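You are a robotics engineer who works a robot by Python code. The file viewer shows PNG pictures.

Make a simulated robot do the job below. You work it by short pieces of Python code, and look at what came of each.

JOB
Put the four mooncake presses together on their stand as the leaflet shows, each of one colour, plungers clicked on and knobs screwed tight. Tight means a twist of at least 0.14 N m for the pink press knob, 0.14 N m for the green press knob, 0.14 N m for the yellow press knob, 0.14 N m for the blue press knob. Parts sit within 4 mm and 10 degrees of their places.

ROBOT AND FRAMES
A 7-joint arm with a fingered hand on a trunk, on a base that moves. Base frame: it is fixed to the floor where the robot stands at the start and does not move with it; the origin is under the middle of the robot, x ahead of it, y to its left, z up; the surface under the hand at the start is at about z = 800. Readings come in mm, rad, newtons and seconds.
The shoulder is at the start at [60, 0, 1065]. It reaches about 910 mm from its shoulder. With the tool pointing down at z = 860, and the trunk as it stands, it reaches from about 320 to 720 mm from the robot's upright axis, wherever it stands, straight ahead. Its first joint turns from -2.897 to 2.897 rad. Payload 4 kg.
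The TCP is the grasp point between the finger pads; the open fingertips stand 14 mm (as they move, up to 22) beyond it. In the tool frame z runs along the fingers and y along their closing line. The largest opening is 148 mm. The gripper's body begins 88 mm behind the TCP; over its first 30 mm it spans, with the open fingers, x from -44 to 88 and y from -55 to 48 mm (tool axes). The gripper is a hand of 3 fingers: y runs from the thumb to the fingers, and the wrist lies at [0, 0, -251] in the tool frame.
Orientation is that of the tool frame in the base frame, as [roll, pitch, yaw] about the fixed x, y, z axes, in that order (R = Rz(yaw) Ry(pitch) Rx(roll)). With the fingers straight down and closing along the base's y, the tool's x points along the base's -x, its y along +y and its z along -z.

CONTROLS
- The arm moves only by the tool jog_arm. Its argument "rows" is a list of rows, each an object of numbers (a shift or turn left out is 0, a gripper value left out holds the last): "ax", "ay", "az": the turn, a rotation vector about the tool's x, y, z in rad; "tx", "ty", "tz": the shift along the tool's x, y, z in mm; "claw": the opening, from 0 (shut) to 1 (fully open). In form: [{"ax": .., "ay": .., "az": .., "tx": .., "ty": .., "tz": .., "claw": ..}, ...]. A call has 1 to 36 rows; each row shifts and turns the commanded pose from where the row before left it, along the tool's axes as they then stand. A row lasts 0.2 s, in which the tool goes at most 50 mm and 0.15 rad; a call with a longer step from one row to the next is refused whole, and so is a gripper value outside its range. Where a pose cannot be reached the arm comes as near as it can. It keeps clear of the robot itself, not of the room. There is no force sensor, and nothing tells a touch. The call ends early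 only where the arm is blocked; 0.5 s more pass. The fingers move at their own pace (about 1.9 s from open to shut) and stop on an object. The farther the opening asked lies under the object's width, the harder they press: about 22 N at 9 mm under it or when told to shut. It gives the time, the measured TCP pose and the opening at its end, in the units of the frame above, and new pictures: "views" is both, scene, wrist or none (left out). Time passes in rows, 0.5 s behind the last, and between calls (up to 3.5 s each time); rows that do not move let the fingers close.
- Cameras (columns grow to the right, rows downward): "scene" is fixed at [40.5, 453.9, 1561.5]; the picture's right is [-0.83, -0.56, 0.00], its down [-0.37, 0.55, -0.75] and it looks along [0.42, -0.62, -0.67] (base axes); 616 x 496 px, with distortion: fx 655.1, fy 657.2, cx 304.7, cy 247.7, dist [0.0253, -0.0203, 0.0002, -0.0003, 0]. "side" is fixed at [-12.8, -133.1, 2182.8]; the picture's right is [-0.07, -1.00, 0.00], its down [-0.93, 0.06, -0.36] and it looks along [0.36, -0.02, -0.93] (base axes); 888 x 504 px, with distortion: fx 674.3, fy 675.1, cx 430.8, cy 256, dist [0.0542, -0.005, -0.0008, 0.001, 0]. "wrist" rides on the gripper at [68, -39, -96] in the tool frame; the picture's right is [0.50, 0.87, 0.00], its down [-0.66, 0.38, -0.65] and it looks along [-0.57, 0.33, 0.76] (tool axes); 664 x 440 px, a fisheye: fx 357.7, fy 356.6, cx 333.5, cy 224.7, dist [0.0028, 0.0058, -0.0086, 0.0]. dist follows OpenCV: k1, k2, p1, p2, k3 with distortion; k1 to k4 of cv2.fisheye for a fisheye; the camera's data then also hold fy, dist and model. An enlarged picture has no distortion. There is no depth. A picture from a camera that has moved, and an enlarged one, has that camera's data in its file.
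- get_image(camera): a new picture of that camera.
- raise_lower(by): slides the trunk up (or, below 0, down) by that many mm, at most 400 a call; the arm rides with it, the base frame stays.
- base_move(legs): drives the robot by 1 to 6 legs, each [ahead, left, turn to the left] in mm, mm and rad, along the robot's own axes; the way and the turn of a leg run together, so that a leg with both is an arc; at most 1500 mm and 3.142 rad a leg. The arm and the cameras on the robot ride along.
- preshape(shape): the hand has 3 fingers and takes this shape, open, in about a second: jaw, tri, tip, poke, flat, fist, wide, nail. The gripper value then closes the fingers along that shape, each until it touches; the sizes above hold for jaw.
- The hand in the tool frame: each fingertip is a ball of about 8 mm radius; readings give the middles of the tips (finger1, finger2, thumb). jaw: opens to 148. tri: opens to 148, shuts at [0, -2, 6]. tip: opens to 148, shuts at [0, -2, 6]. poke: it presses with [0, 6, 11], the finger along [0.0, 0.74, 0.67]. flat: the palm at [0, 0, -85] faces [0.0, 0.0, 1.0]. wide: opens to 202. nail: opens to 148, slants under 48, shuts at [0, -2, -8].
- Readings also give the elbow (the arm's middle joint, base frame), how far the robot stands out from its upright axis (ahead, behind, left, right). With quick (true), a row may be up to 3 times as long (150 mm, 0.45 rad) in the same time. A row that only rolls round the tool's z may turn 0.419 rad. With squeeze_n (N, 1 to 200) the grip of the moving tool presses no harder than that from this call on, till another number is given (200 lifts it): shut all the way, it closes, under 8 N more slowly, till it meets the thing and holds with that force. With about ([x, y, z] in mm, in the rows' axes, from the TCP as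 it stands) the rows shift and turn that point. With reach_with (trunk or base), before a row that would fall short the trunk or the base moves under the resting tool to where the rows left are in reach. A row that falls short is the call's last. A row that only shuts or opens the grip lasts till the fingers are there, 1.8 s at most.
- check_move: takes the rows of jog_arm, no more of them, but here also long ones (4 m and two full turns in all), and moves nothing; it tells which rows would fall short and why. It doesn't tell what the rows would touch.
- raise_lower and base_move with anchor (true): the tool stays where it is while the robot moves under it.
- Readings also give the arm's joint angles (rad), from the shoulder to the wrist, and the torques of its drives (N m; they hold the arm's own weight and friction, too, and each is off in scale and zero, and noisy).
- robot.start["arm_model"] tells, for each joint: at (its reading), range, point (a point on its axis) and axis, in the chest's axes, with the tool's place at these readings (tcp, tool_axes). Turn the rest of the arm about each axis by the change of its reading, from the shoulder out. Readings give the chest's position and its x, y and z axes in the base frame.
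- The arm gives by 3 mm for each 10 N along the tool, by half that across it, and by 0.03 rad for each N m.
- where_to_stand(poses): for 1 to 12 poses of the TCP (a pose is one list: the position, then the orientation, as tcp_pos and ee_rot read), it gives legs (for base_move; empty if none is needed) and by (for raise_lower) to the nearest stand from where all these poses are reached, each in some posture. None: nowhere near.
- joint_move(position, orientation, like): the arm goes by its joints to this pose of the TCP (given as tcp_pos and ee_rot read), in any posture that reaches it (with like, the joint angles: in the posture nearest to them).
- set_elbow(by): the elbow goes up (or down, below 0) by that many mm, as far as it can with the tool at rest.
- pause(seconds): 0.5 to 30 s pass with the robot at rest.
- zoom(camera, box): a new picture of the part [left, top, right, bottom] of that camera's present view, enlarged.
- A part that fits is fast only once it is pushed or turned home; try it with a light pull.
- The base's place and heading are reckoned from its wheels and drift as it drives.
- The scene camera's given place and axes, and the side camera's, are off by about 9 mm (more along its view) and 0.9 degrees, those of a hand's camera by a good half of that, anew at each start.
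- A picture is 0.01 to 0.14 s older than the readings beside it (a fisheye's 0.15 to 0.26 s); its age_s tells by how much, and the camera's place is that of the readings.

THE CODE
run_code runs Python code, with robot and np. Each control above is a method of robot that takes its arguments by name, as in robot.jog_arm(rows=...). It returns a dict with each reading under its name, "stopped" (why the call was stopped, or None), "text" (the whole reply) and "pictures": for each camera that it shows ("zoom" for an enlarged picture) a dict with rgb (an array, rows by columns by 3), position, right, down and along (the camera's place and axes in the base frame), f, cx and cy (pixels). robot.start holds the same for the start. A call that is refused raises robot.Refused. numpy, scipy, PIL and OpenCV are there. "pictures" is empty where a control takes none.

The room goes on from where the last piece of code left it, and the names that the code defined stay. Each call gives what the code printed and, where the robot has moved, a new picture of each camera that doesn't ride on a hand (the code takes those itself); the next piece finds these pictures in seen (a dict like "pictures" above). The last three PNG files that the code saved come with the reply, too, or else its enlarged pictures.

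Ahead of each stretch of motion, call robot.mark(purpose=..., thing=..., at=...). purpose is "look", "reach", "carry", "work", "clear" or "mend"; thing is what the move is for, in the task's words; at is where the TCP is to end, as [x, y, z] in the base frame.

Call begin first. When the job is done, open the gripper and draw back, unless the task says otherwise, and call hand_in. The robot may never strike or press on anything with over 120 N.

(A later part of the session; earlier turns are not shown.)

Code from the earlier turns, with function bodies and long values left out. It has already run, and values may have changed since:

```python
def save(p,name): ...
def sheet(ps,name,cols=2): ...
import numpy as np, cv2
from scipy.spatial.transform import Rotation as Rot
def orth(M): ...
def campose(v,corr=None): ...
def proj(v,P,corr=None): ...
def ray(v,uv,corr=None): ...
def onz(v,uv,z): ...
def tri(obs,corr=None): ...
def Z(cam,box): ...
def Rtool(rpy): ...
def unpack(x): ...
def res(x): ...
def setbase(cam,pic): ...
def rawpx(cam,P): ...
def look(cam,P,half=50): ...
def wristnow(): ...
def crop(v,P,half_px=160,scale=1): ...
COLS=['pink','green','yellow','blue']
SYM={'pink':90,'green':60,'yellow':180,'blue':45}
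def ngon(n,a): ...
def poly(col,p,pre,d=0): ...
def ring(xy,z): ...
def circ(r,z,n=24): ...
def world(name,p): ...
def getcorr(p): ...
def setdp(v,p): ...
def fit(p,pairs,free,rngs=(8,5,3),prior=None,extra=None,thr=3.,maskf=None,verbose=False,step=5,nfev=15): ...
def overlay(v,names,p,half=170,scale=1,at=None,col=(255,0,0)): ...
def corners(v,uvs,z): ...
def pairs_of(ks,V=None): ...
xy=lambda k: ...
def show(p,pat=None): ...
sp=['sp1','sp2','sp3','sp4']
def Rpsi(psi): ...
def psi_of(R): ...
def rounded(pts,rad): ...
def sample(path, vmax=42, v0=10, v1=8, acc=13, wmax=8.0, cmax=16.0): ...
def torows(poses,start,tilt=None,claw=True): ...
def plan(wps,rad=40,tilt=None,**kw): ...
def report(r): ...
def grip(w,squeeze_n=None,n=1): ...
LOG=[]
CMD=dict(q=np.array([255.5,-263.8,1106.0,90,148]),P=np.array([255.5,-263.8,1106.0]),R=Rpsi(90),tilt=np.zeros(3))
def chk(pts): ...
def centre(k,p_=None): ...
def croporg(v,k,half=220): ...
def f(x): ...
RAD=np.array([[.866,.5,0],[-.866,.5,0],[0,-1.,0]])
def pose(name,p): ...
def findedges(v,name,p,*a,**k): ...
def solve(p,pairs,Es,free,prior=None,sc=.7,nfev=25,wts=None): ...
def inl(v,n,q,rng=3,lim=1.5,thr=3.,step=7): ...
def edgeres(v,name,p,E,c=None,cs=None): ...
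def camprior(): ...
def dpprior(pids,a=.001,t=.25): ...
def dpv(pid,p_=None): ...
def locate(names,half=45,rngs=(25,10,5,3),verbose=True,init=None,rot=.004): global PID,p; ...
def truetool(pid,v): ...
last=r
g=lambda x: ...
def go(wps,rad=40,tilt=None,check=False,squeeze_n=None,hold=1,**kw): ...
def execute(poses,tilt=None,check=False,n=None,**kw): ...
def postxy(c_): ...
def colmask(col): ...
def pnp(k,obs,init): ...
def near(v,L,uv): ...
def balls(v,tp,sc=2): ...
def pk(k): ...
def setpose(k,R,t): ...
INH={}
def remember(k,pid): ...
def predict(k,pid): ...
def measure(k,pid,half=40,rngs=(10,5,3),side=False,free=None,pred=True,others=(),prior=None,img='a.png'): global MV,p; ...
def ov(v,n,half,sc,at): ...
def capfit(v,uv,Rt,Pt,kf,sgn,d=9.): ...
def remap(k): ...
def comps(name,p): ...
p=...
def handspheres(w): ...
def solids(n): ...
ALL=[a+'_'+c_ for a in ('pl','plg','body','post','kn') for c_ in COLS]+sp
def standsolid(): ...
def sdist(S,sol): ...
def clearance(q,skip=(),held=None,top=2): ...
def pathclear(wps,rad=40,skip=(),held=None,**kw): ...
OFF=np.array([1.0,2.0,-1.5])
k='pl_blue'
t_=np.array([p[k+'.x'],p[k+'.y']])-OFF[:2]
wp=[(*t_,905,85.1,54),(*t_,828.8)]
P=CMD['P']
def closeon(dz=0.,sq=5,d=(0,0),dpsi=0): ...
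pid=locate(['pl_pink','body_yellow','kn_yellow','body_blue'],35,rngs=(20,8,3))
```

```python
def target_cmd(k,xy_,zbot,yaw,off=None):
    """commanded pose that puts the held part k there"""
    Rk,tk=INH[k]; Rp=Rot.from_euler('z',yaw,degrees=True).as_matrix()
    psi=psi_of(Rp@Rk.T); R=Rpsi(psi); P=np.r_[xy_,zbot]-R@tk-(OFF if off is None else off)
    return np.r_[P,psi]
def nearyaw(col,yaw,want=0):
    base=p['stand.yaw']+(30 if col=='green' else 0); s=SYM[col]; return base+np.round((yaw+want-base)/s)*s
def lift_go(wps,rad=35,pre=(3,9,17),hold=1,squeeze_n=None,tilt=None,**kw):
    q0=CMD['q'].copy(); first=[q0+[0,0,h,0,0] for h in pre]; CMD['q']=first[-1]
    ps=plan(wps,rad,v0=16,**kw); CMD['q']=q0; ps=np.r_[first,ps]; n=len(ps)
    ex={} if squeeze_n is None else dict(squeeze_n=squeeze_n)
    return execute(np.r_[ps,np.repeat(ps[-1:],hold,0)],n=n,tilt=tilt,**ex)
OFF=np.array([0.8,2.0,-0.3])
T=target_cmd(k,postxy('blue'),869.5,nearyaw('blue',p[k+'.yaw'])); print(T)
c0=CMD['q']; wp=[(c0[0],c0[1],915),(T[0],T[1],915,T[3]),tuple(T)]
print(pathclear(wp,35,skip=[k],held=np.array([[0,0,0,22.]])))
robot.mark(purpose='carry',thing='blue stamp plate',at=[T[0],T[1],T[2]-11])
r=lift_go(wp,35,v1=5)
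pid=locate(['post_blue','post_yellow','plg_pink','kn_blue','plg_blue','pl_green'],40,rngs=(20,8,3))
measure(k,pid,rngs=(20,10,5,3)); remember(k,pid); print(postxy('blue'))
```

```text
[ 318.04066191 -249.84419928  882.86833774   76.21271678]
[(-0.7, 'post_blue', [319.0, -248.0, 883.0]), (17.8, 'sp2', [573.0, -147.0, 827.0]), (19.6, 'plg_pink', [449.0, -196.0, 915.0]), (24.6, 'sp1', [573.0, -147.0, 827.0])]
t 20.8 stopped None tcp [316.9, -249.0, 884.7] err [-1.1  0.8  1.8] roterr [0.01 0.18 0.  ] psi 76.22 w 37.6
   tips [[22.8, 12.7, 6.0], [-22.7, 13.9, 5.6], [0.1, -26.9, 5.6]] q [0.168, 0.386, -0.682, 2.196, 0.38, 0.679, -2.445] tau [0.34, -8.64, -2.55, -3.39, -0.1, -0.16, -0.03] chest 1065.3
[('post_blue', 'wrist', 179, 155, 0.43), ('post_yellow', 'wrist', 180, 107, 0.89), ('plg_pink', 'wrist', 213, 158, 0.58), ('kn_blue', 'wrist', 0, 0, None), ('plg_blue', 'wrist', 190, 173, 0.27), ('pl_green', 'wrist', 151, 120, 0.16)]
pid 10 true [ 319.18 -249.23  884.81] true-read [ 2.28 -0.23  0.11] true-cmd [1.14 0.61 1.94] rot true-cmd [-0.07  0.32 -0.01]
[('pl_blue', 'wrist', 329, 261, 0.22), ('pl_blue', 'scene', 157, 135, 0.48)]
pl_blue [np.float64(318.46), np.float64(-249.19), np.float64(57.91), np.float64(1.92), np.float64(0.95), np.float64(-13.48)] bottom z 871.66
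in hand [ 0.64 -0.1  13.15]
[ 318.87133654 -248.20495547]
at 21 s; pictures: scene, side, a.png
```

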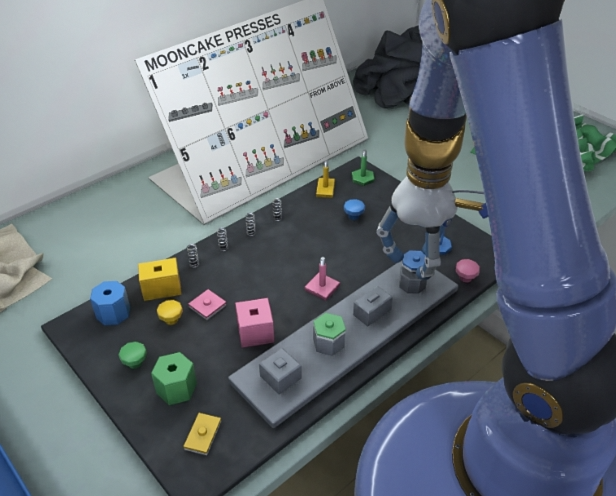

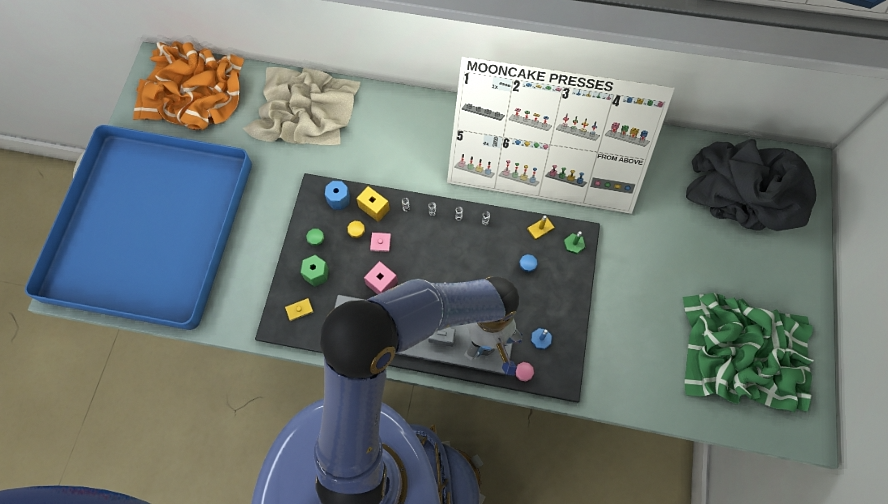

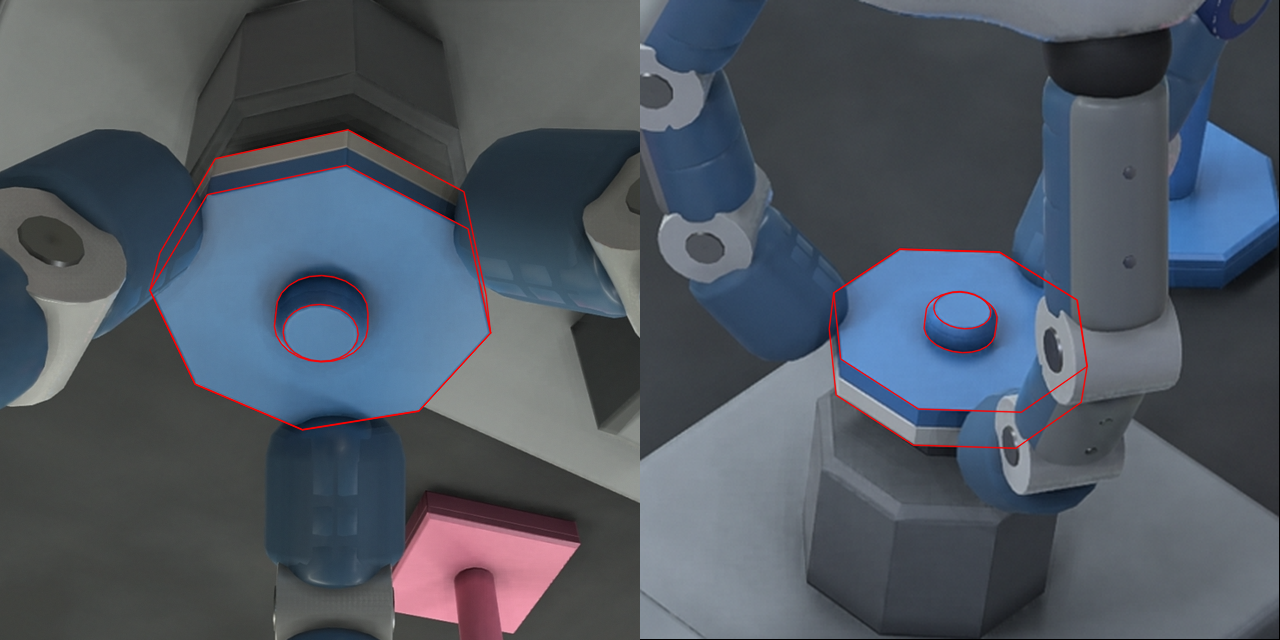

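```python
def descend(k,xy_,zbot,yaw,straight=8,vmax=5,dtilt=None,**kw):
    """shift the held part from its measured pose to the aim; the sideways part is done first"""
    c0=CMD['q']; d=np.array(xy_)-[p[k+'.x'],p[k+'.y']]; dz=zbot-(p['zmat']+p[k+'.dz']); dy=yaw-p[k+'.yaw']
    print('shift',d.round(2),round(dz,2),round(dy,2))
    a=(c0[0]+d[0],c0[1]+d[1],c0[2]+min(-.5,dz+straight),c0[3]+dy); b=(a[0],a[1],c0[2]+dz)
    kw.setdefault('v0',3); kw.setdefault('v1',2); kw.setdefault('acc',3)
    return go([a,b] if dz+straight<-.5 or dz<-1 else [(a[0],a[1],c0[2]+dz,a[3])],rad=2,vmax=vmax,**kw)
r=descend(k,postxy('blue'),858.3,nearyaw('blue',p[k+'.yaw']),straight=7)
pid=locate(['post_blue','post_yellow','plg_pink','plg_blue','pl_green'],40,rngs=(20,8,3))
measure(k,pid,rngs=(14,6,3)); remember(k,pid); print(postxy('blue'))
```

```text
shift [0.41 0.99] -13.36 -1.03
t 22.0 stopped None tcp [316.6, -248.6, 869.9] err [-1.8  0.3  0.4] roterr [-0.14  0.27  0.23] psi 75.41 w 39.3
   tips [[23.1, 13.7, 6.4], [-22.8, 14.0, 4.3], [-0.1, -25.8, 5.5]] q [0.194, 0.419, -0.653, 2.206, 0.419, 0.641, -2.463] tau [0.78, -8.39, -2.49, -2.89, -0.07, -0.17, -0.06] chest 1065.4
[('post_blue', 'wrist', 154, 121, 0.38), ('post_yellow', 'wrist', 184, 131, 0.65), ('plg_pink', 'wrist', 222, 165, 0.61), ('plg_blue', 'wrist', 211, 187, 0.35), ('pl_green', 'wrist', 189, 122, 0.54)]
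pid 11 true [ 319.08 -248.56  870.45] true-read [2.48 0.04 0.55] true-cmd [0.63 0.3  0.94] rot true-cmd [-0.05  0.32  0.21]
[('pl_blue', 'wrist', 335, 282, 0.2), ('pl_blue', 'scene', 152, 129, 0.3)]
pl_blue [np.float64(318.39), np.float64(-248.49), np.float64(44.21), np.float64(-0.13), np.float64(0.24), np.float64(-14.8)] bottom z 857.96
in hand [ 0.62 -0.08 12.5 ]
[ 318.87133654 -248.20495547]
at 22 s; pictures: scene, side, a.png
```

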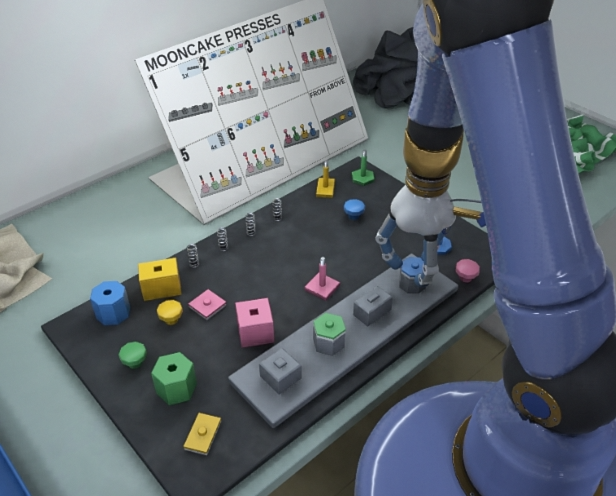

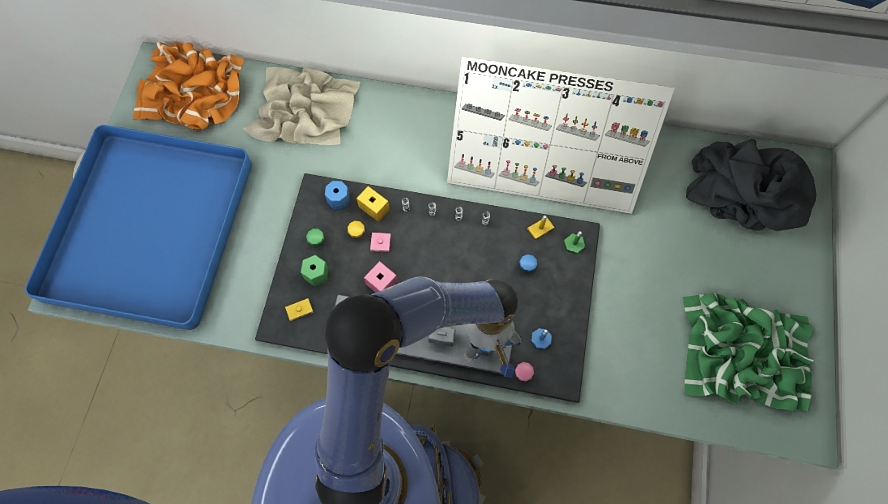

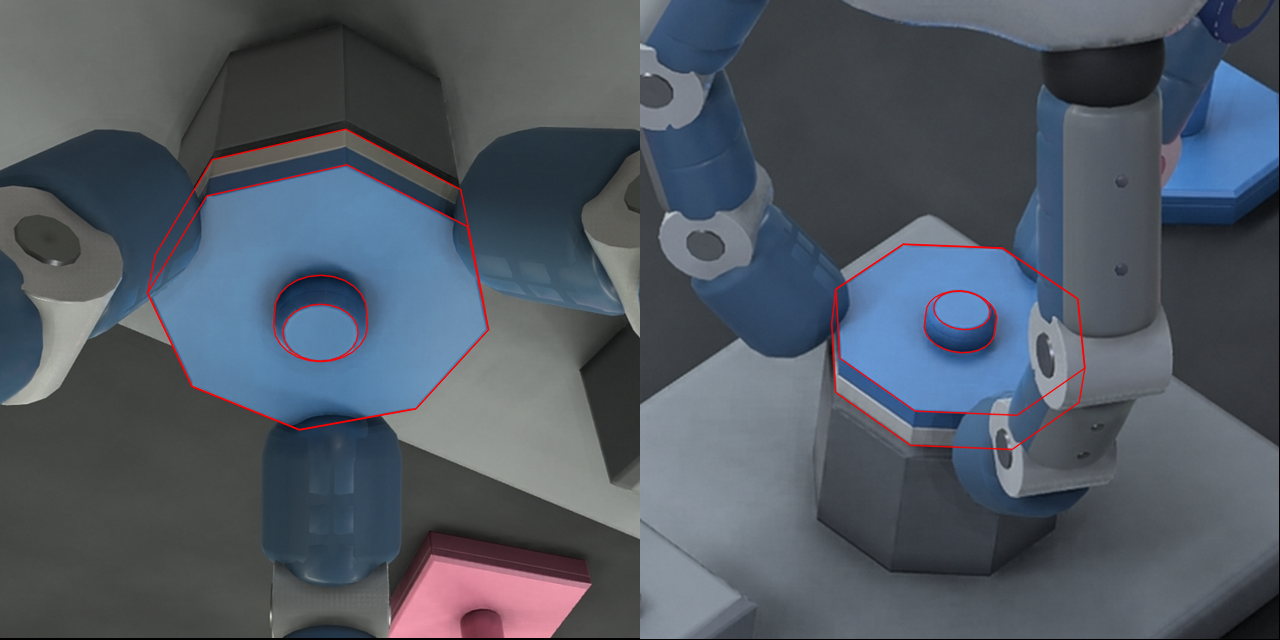

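```python
n='pl_pink'; c_=np.array([p[n+'.x'],p[n+'.y']]); res=[]
for dpsi in (0,1.5,3,4.5):
  for ox in (-1,0,1):
    for oy in (0,-1.5,-3):
      for w_ in (54,56,58):
        a=np.radians(82.74); ey=np.array([np.cos(a),np.sin(a)]); ex=np.array([ey[1],-ey[0]])
        t_=c_+ex*ox+ey*oy; cl=clearance(np.array([*t_,826.5,82.74+dpsi,w_]),top=3)
        tang=[]
        for s_ in (1,-1):
            ang=np.radians(30+s_*dpsi); r_=(28.5-s_*ox)/np.cos(ang); tang.append(oy+r_*np.sin(ang))
        res.append((cl[0][0],dpsi,ox,oy,w_,np.round(tang,1).tolist(),cl))
for x in sorted([r_ for r_ in res if max(r_[5])<17.6],key=lambda x:-x[0])[:8]: print(x)
```

```text
(2.6, 4.5, 1, -1.5, 58, [17.4, 12.6], [(2.6, 'body_yellow'), (2.7, 'pl_pink'), (5.8, 'kn_yellow')])
(2.0, 3, 0, -1.5, 58, [17.0, 13.0], [(2.0, 'body_yellow'), (2.3, 'pl_pink'), (6.4, 'kn_yellow')])
(1.9, 4.5, 1, -1.5, 56, [17.4, 12.6], [(1.9, 'pl_pink'), (2.7, 'body_yellow'), (5.7, 'kn_yellow')])
(1.8, 4.5, 1, -3, 56, [15.9, 11.1], [(1.8, 'body_yellow'), (1.9, 'pl_pink'), (6.9, 'kn_yellow')])
(1.7, 1.5, 0, 0, 56, [17.5, 15.5], [(1.7, 'body_yellow'), (2.0, 'pl_pink'), (6.4, 'kn_yellow')])
(1.7, 4.5, 0, -3, 58, [16.6, 10.6], [(1.7, 'pl_pink'), (2.5, 'body_yellow'), (6.4, 'kn_yellow')])
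(1.7, 4.5, 1, -3, 58, [15.9, 11.1], [(1.7, 'body_yellow'), (2.7, 'pl_pink'), (7.0, 'kn_yellow')])
(1.5, 1.5, 0, 0, 58, [17.5, 15.5], [(1.5, 'body_yellow'), (2.9, 'pl_pink'), (6.5, 'kn_yellow')])
at 22 s; pictures: none, as the robot has not moved
```

```python
def release(w,thing,rise=(0.5,1.5,4),top=None,back=0):
    c0=CMD['q'].copy(); w0=last['grip_width']
    robot.mark(purpose='clear',thing=thing,at=[c0[0],c0[1],c0[2]+rise[-1]])
    ps=[[c0[0],c0[1],c0[2]+back+h,c0[3],min(w,w0+10*(i+1))] for i,h in enumerate(rise)]
    return ps
def release_go(w,wps,rad=40,rise=(0.3,1,4),back=0,hold=1,tilt=None,**kw):
    c0=CMD['q'].copy(); w0=last['grip_width']
    first=[np.array([c0[0],c0[1],c0[2]+back+h,c0[3],min(w,w0+10*(i+1))]) for i,h in enumerate(rise)]
    CMD['q']=first[-1].copy(); CMD['q'][4]=w
    ps=plan(wps,rad,**kw); CMD['q']=c0; ps=np.r_[first,ps]; n=len(ps)
    return execute(np.r_[ps,np.repeat(ps[-1:],hold,0)],n=n,tilt=tilt)
def letgo(w,thing,up,rise=(0.3,1,4),back=0,tilt=None):
    c0=CMD['q'].copy(); robot.mark(purpose='clear',thing=thing,at=[c0[0],c0[1],up])
    return release_go(w,[(c0[0],c0[1],up)],rise=rise,back=back,hold=0,v1=20,tilt=tilt)
a=np.radians(82.74); ey=np.array([np.cos(a),np.sin(a)]); ex=np.array([ey[1],-ey[0]])
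aim=c_+ex*.8-ey*1.5; OFF=np.array([0.8,2.3,-0.8]); t_=aim-OFF[:2]
r=letgo(54,'blue stamp plate',895)
wp=[(CMD['q'][0]+25,CMD['q'][1]+20,915,None,57),(*t_,915,86.7,57),(*t_,868)]
print(pathclear(wp,35))
robot.mark(purpose='reach',thing='pink stamp plate',at=[*t_,827])
r=go(wp,35,v0=20,v1=5)
k='pl_pink'
pid=locate(['pl_pink','body_yellow','kn_yellow','body_blue','body_pink'],35,rngs=(20,8,3))
print(aim)
P=CMD['P']; sheet([look('scene',P+[0,0,-15],60),look('wrist',P+[0,0,-30],60)],'a.png')
```

```text
t 24.5 stopped None tcp [317.5, -248.1, 896.3] err [-0.9  0.8  1.3] roterr [-0.14  0.27  0.23] psi 75.41 w 53.4
   tips [[30.7, 17.3, 6.1], [-29.9, 16.4, 6.6], [-0.1, -35.1, 5.9]] q [0.15, 0.354, -0.696, 2.192, 0.344, 0.705, -2.398] tau [1.18, -7.9, -2.15, -3.8, 0.05, -0.06, -0.1] chest 1065.3
[(9.9, 'body_yellow', [567.0, -41.0, 867.0]), (18.5, 'pl_blue', [319.0, -247.0, 894.0]), (20.2, 'kn_yellow', [567.0, -41.0, 867.0]), (22.5, 'plg_pink', [395.0, -184.0, 914.0])]
t 27.3 stopped None tcp [565.8, -42.1, 866.6] err [-0.2  1.6 -1.4] roterr [ 0.04  0.17 -0.23] psi 86.47 w 55.6
   tips [[30.9, 17.6, 6.8], [-30.7, 17.7, 5.6], [-0.3, -36.3, 5.5]] q [-0.253, 0.735, -0.483, 1.607, 0.407, 0.904, -1.887] tau [0.86, -13.97, -3.54, -3.87, 0.01, -0.19, -0.11] chest 1065.2
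[('pl_pink', 'wrist', 595, 568, 0.22), ('body_yellow', 'wrist', 253, 216, 0.33), ('kn_yellow', 'wrist', 214, 178, 0.53), ('body_blue', 'wrist', 197, 192, 0.11)]
pid 12 true [566.91 -40.4  867.36] true-read [1.11 1.7  0.76] true-cmd [ 0.95  3.25 -0.64] rot true-cmd [-0.07  0.28 -0.2 ]
[566.76537543 -41.3541695 ]
at 27 s; pictures: scene, side, a.png
```

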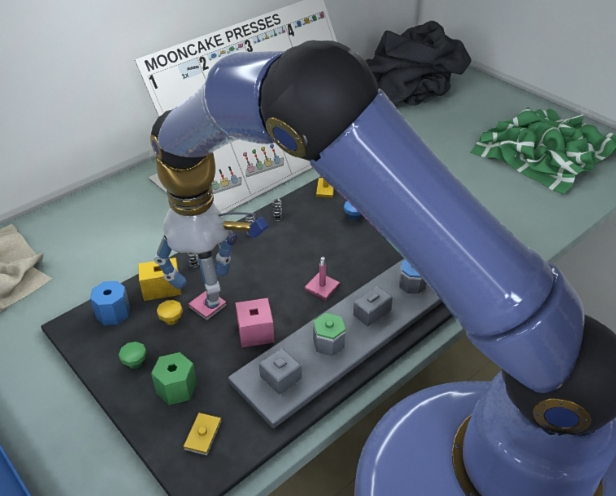

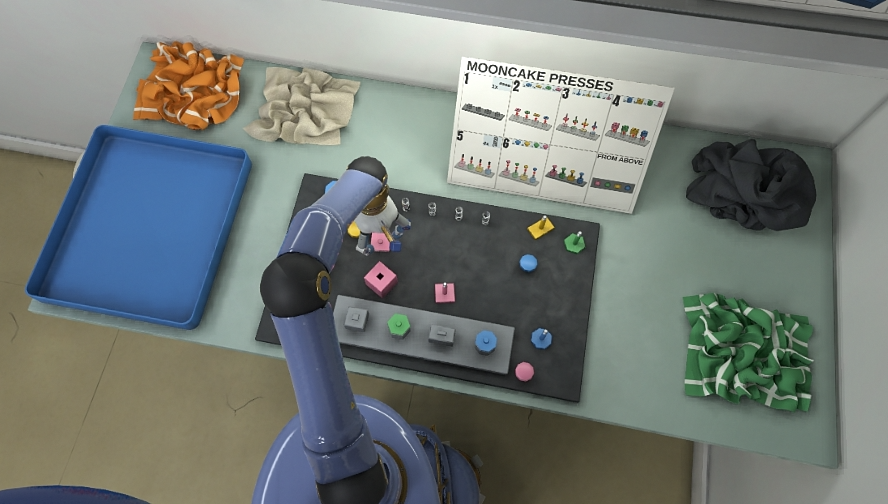

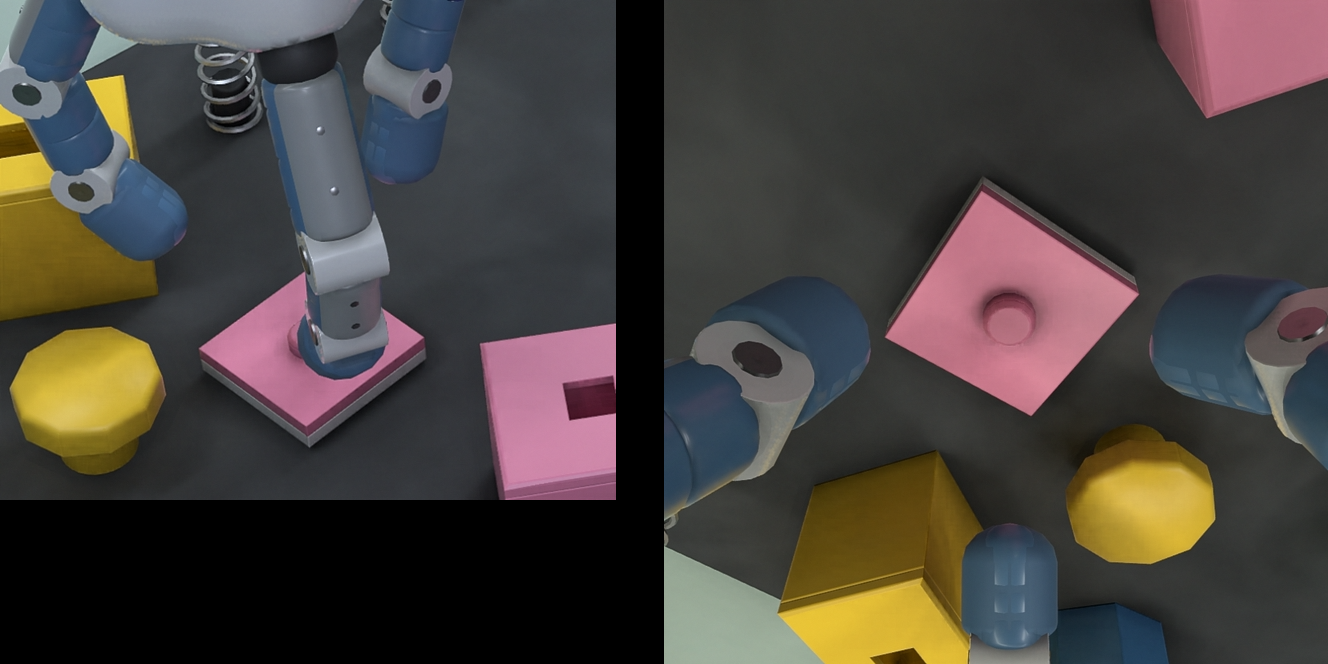

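```python
c0=CMD['q']
r=go([(c0[0],c0[1]-.2,827.2,86.8)],vmax=14,v0=8,v1=3,acc=5)
pid=locate(['pl_pink','body_yellow','kn_yellow','body_blue'],35,rngs=(20,8,3))
P=CMD['P']; sheet([look('scene',P+[0,0,5],60),look('wrist',P+[0,0,-5],60)],'a.png')
```

```text
t 28.8 stopped None tcp [565.2, -43.3, 826.5] err [-0.8  0.6 -0.7] roterr [-0.08  0.18  0.13] psi 86.93 w 55.7
   tips [[30.9, 17.6, 6.8], [-30.7, 17.7, 5.6], [-0.3, -36.3, 5.5]] q [-0.234, 0.806, -0.456, 1.62, 0.449, 0.824, -1.927] tau [0.85, -13.96, -3.08, -3.71, -0.14, -0.04, -0.12] chest 1066.1
[('pl_pink', 'wrist', 568, 547, 0.25), ('body_yellow', 'wrist', 221, 202, 0.24), ('kn_yellow', 'wrist', 192, 97, 0.95), ('body_blue', 'wrist', 221, 216, 0.15)]
pid 13 true [566.21 -41.66 826.7 ] true-read [1.01 1.64 0.2 ] true-cmd [ 0.25  2.19 -0.5 ] rot true-cmd [-0.08  0.28 -0.37]
at 29 s; pictures: scene, side, a.png
```

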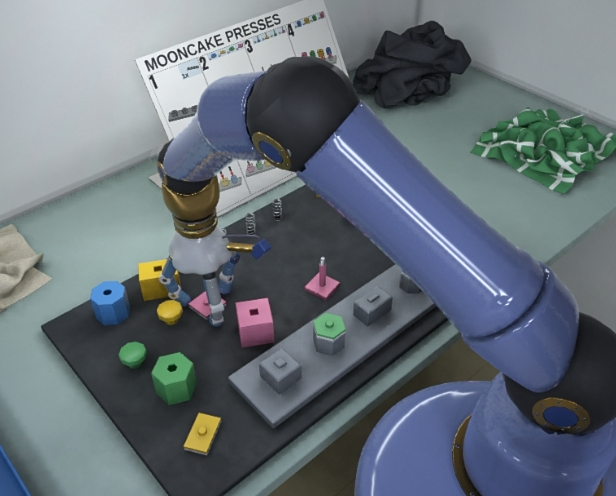

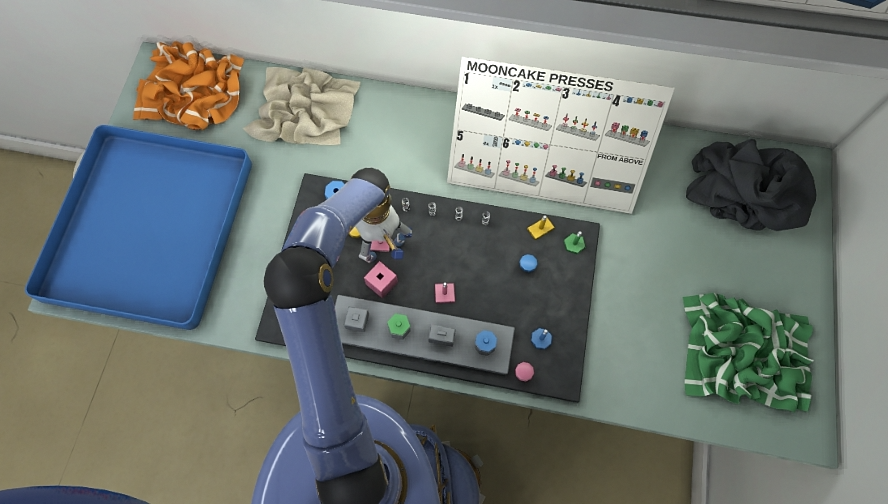

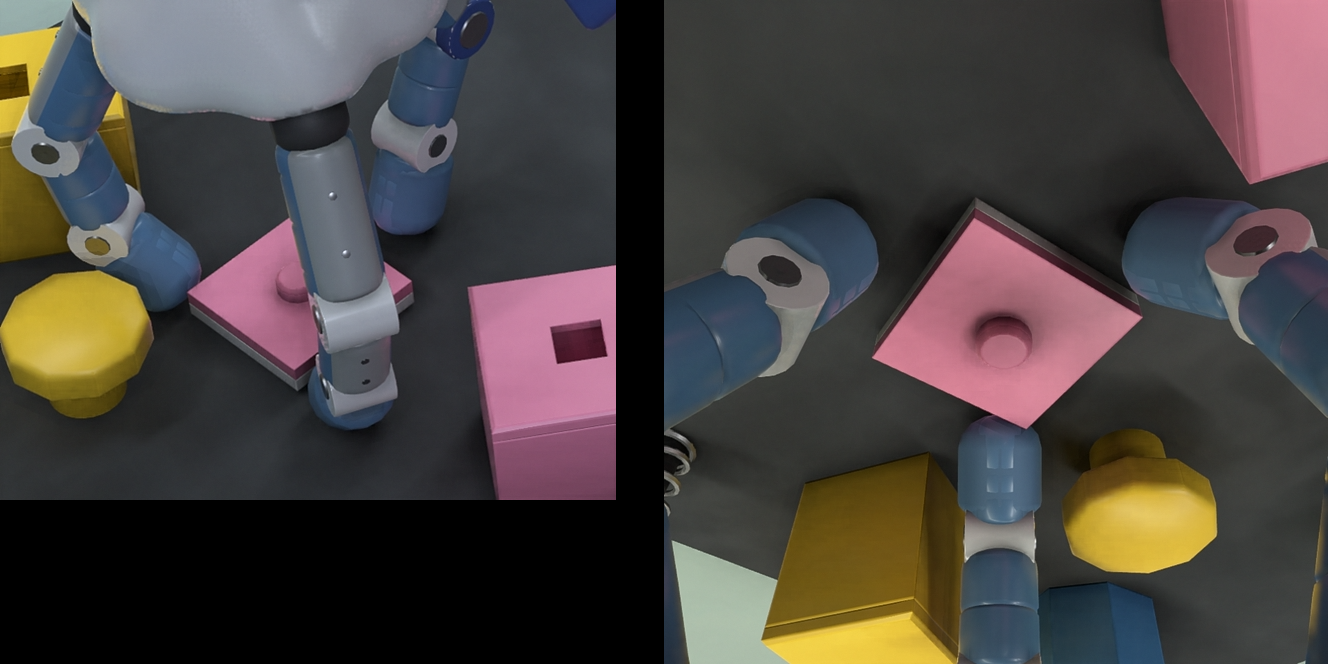

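```python
r=closeon(0,5)
pid=locate(['body_yellow','kn_yellow','body_blue','body_pink'],35,rngs=(12,6,3))
p[k+'.dz']=0
measure(k,pid,pred=False,rngs=(25,16,8,3)); remember(k,pid)
```

```text
t 30.1 stopped None tcp [565.3, -42.8, 826.3] err [-0.7  1.1 -0.9] roterr [-0.01  0.23  0.13] psi 86.93 w 39.7
   tips [[24.9, 14.6, 6.2], [-27.3, 14.5, 6.6], [0.1, -24.0, 4.9]] q [-0.234, 0.808, -0.456, 1.62, 0.449, 0.826, -1.927] tau [1.23, -12.95, -4.24, -3.69, -0.24, -0.17, -0.03] chest 1066.0
[('body_yellow', 'wrist', 214, 182, 0.49), ('kn_yellow', 'wrist', 197, 114, 0.9), ('body_blue', 'wrist', 224, 217, 0.2), ('body_pink', 'wrist', 396, 388, 0.17)]
pid 14 true [566.28 -41.1  826.48] true-read [0.98 1.7  0.18] true-cmd [ 0.32  2.75 -0.72] rot true-cmd [0.03 0.36 0.16]
[('pl_pink', 'wrist', 399, 363, 0.12), ('pl_pink', 'scene', 168, 141, 0.44)]
pl_pink [np.float64(565.71), np.float64(-38.43), np.float64(0.22), np.float64(-0.13), np.float64(-0.18), np.float64(-5.39)] bottom z 813.97
in hand [ 0.63  2.63 12.51]
at 30 s; pictures: scene, side, a.png
```

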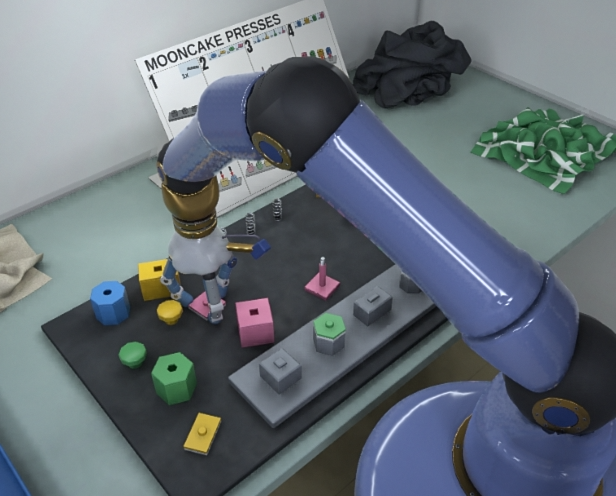

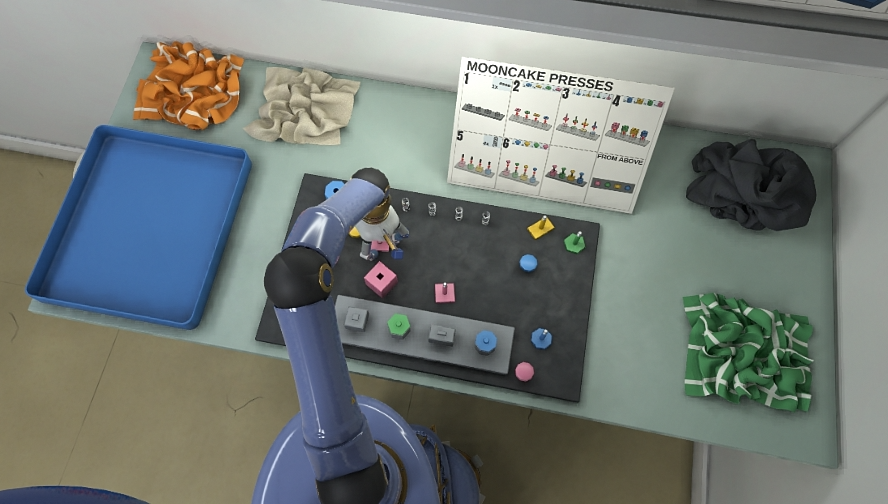

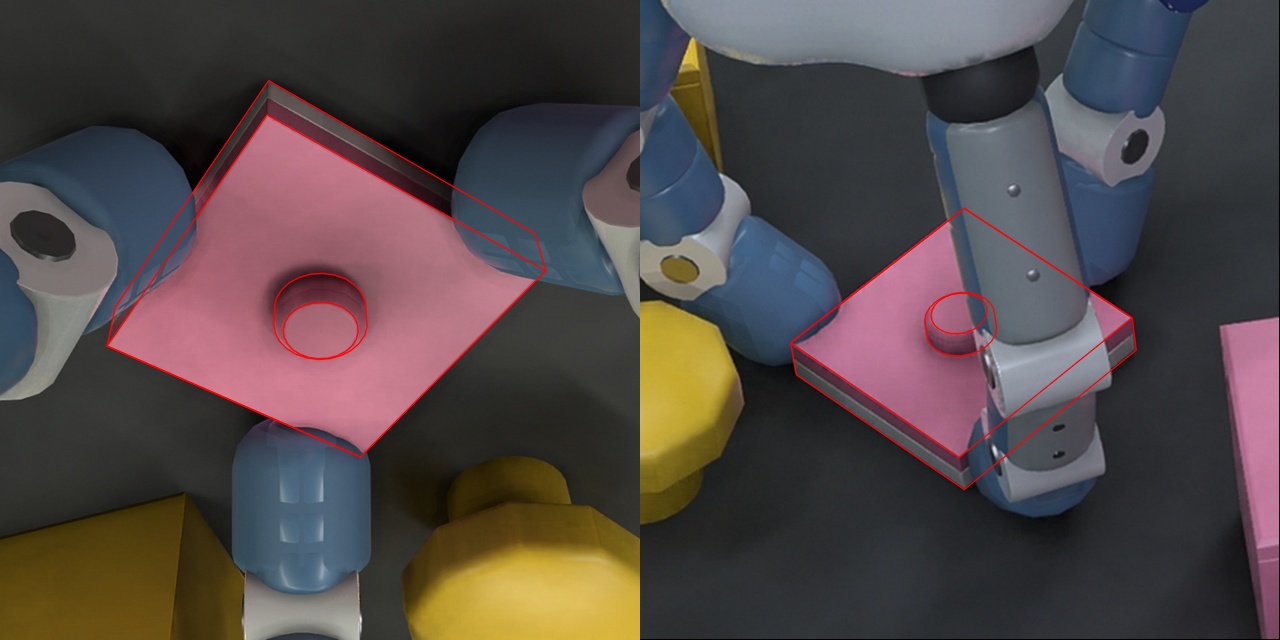

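```python
OFF=np.array([0.5,2.5,0.5])
T=target_cmd(k,postxy('pink'),869.5,nearyaw('pink',p[k+'.yaw'])); print(T)
c0=CMD['q']; wp=[(c0[0],c0[1],902),(T[0],T[1],902,T[3]),tuple(T)]
robot.mark(purpose='carry',thing='pink stamp plate',at=[T[0],T[1],T[2]-11])
r=lift_go(wp,28,v1=5)
pid=locate(['post_pink','pl_yellow','body_green','body_pink','pl_green','kn_green'],40,rngs=(20,8,3))
measure(k,pid,rngs=(20,10,5,3)); remember(k,pid); print(postxy('pink'))
```

```text
[386.252915     8.62776363 881.51284401  77.84383294]
t 33.2 stopped None tcp [387.2, 9.4, 881.1] err [ 0.9  0.8 -0.4] roterr [0.14 0.21 0.32] psi 78.16 w 38.6
   tips [[25.8, 14.8, 5.8], [-27.8, 15.7, 5.5], [0.5, -23.9, 5.9]] q [-0.592, 0.302, -0.621, 2.307, 0.312, 0.611, -1.628] tau [1.13, -7.4, -1.41, -3.16, 0.06, -0.18, -0.11] chest 1064.0
[('post_pink', 'wrist', 202, 93, 1.24), ('pl_yellow', 'wrist', 165, 138, 0.39), ('body_green', 'wrist', 289, 287, 0.29), ('body_pink', 'wrist', 206, 187, 0.35), ('pl_green', 'wrist', 342, 317, 0.28), ('kn_green', 'wrist', 60, 41, 0.44)]
pid 15 true [387.36  10.37 880.51] true-read [ 0.16  0.97 -0.59] true-cmd [ 1.1   1.74 -1.  ] rot true-cmd [0.1  0.17 0.23]
[('pl_pink', 'wrist', 388, 337, 0.17), ('pl_pink', 'scene', 217, 164, 0.42)]
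pl_pink [np.float64(387.68), np.float64(13.7), np.float64(53.97), np.float64(-2.62), np.float64(-1.76), np.float64(-13.3)] bottom z 867.72
in hand [ 0.33  3.32 12.8 ]
[386.68912298  13.83623867]
at 33 s; pictures: scene, side, a.png
```

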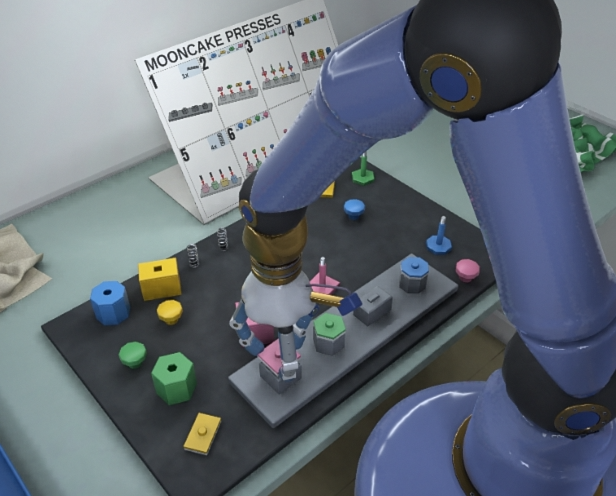

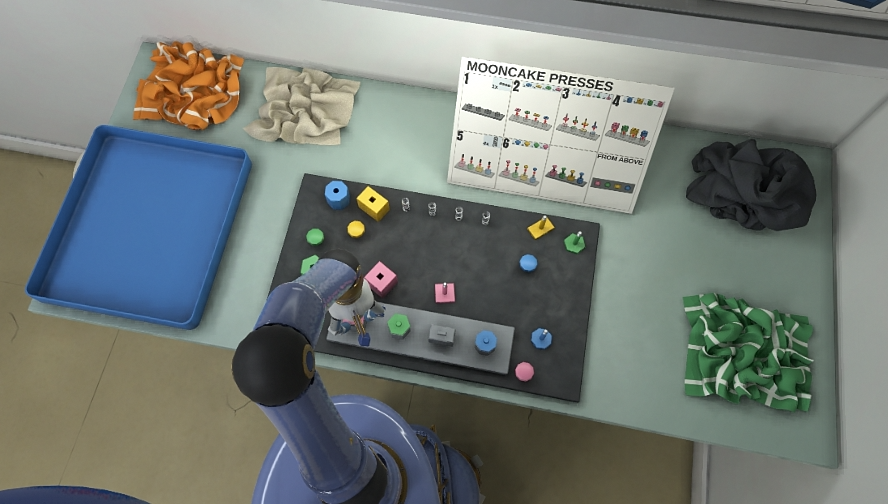

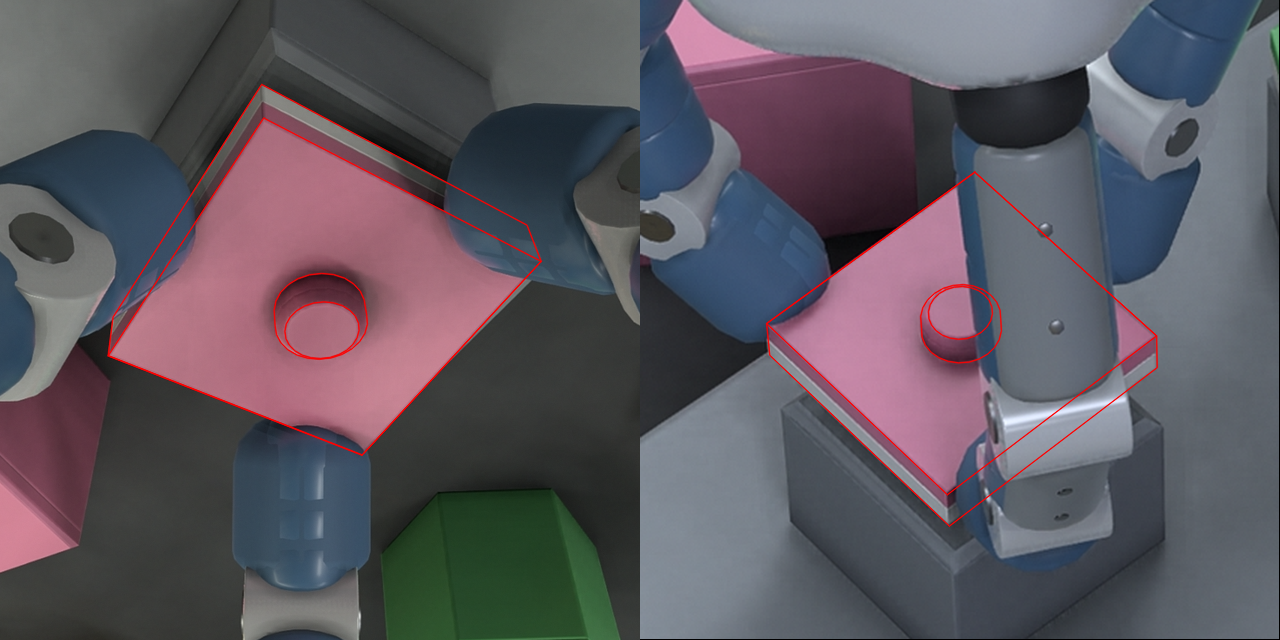

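```python
r=descend(k,postxy('pink'),857.6,nearyaw('pink',p[k+'.yaw']),straight=6.5)
pid=locate(['post_pink','pl_yellow','body_green','body_pink','pl_green'],40,rngs=(14,6,3))
measure(k,pid,rngs=(14,6,3)); remember(k,pid); print(postxy('pink'))
```

```text
shift [-0.99  0.13] -10.12 -1.21
t 34.3 stopped None tcp [385.4, 9.9, 870.4] err [ 0.1  1.1 -1. ] roterr [0.13 0.15 0.1 ] psi 76.73 w 39.6
   tips [[25.8, 14.8, 5.8], [-27.8, 15.7, 5.5], [0.0, -24.0, 5.3]] q [-0.576, 0.328, -0.604, 2.318, 0.344, 0.583, -1.635] tau [0.96, -7.55, -1.71, -2.85, 0.03, -0.06, -0.11] chest 1064.0
[('post_pink', 'wrist', 187, 138, 0.67), ('pl_yellow', 'wrist', 154, 122, 0.46), ('body_green', 'wrist', 283, 275, 0.17), ('body_pink', 'wrist', 200, 177, 0.25), ('pl_green', 'wrist', 326, 301, 0.19)]
pid 16 true [385.96  11.03 870.92] true-read [0.56 1.13 0.52] true-cmd [ 0.69  2.27 -0.47] rot true-cmd [0.04 0.33 0.15]
[('pl_pink', 'wrist', 407, 364, 0.15), ('pl_pink', 'scene', 207, 139, 0.59)]
pl_pink [np.float64(386.28), np.float64(14.51), np.float64(44.62), np.float64(-0.86), np.float64(-0.4), np.float64(-14.76)] bottom z 858.37
in hand [ 0.41  3.47 12.55]
[386.68912298  13.83623867]
at 34 s; pictures: scene, side, a.png
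```

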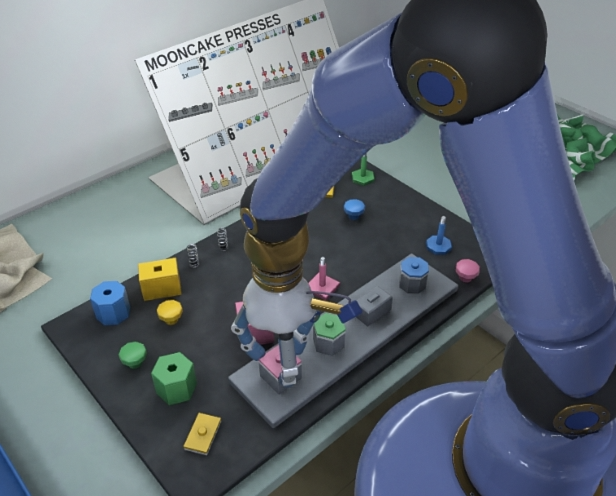

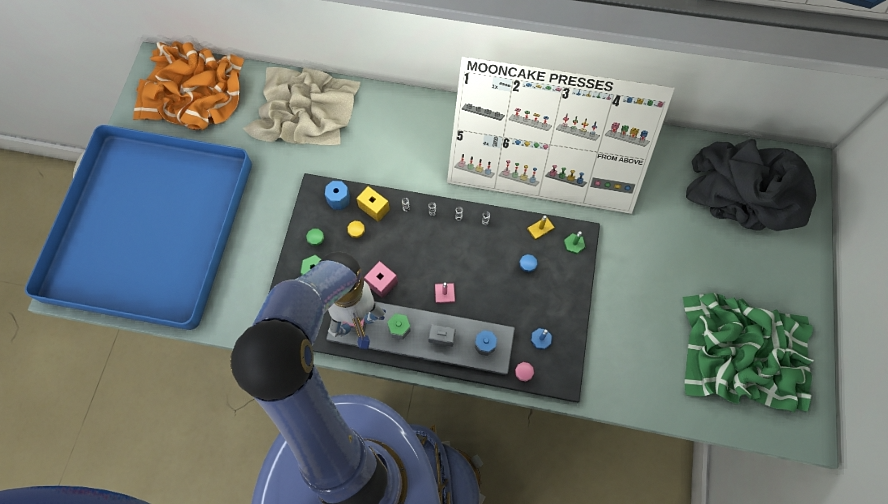

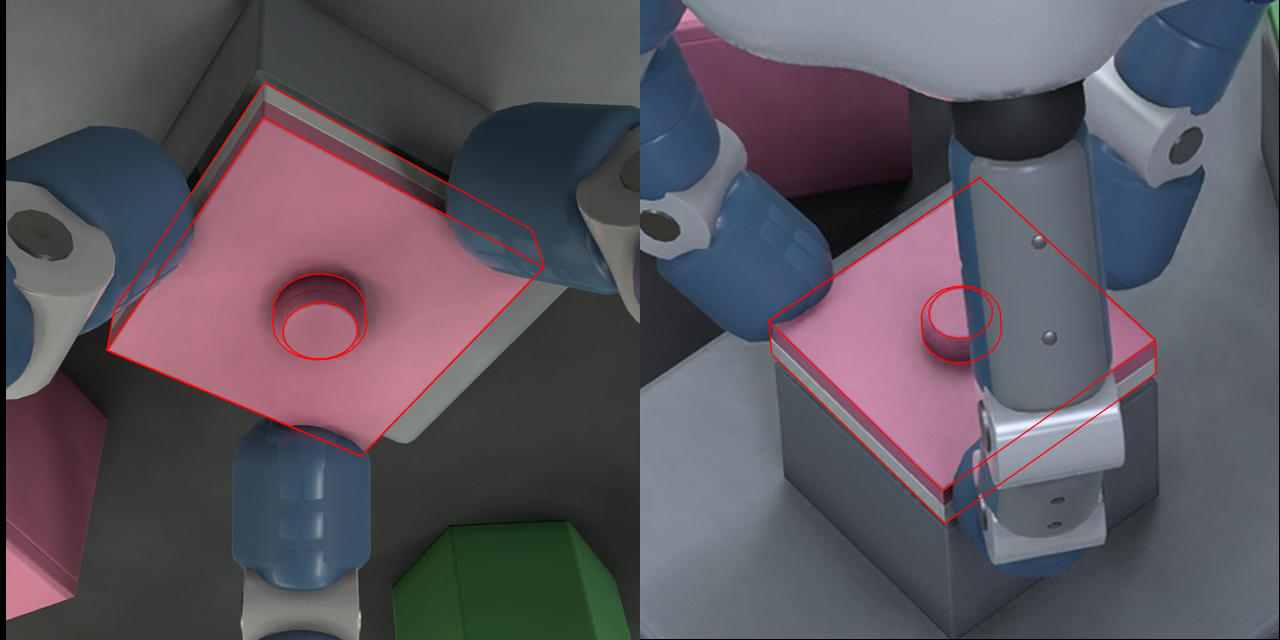

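```python
r=letgo(56,'pink stamp plate',890)
k='pl_yellow'; a=np.radians(108.95); aim=np.array([p[k+'.x'],p[k+'.y']])-5*np.array([np.cos(a),np.sin(a)])
OFF=np.array([0.5,2.4,-0.6]); t_=aim-OFF[:2]
wp=[(CMD['q'][0]+4,CMD['q'][1]+15,900),(*t_,895,108.95,50),(*t_,827.0)]
print(pathclear(wp,35))
robot.mark(purpose='reach',thing='yellow stamp plate',at=[*t_,827])
r=go(wp,35,v0=20,v1=3,acc=10)
pid=locate(['pl_yellow','body_green','kn_green'],35,rngs=(20,8,3))
print(aim)
k2='pl_pink'; v=look('scene',centre(k2),45); v2=look('side',centre(k2),45)
p=fit(p,[(v,k2),(v2,k2)],pk(k2),rngs=(6,3),verbose=True); show(p,[k2])
P=CMD['P']; sheet([look('scene',P+[0,0,-5],50),look('wrist',P+[0,0,-8],50),overlay(v,k2,p,200,1.5),overlay(v2,k2,p,200,1.5)],'a.png')
```

```text
t 36.7 stopped None tcp [384.6, 9.4, 889.1] err [-0.7  0.6 -0.9] roterr [0.13 0.15 0.1 ] psi 76.73 w 55.3
   tips [[31.2, 18.1, 5.3], [-31.2, 17.6, 6.0], [0.4, -36.0, 5.9]] q [-0.609, 0.272, -0.639, 2.309, 0.278, 0.634, -1.578] tau [1.06, -6.8, -1.49, -3.76, 0.03, -0.09, -0.05] chest 1064.0
[(4.7, 'pl_yellow', [424.0, 133.0, 826.0]), (12.9, 'pl_pink', [386.0, 11.0, 889.0]), (14.2, 'stand', [424.0, 133.0, 826.0]), (21.3, 'post_pink', [386.0, 11.0, 889.0])]
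t 38.8 stopped None tcp [423.3, 131.3, 827.3] err [-0.5  1.   0.3] roterr [-0.01  0.12  0.05] psi 109.0 w 50.4
   tips [[29.0, 16.1, 6.4], [-28.0, 16.7, 6.2], [-0.3, -32.7, 5.6]] q [-0.648, 0.534, -0.354, 2.119, 0.347, 0.545, -1.862] tau [1.22, -10.1, -1.48, -2.22, -0.03, -0.13, -0.14] chest 1064.0
[('pl_yellow', 'wrist', 583, 557, 0.13), ('body_green', 'wrist', 112, 102, 0.38), ('kn_green', 'wrist', 34, 26, 0.44)]
pid 17 true [424.16 132.18 827.45] true-read [0.86 0.88 0.15] true-cmd [0.41 1.85 0.45] rot true-cmd [-0.29  0.08  0.02]
[424.25054736 132.73055405]
[('pl_pink', 'scene', 226, 213, 0.17), ('pl_pink', 'side', 217, 210, 0.12)]
{'pl_pink.x': 386.17, 'pl_pink.y': 14.61, 'pl_pink.yaw': -14.67, 'pl_pink.dz': 44.22, 'pl_pink.rx': 0.52, 'pl_pink.ry': 0.15}
at 39 s; pictures: scene, side, a.png
```

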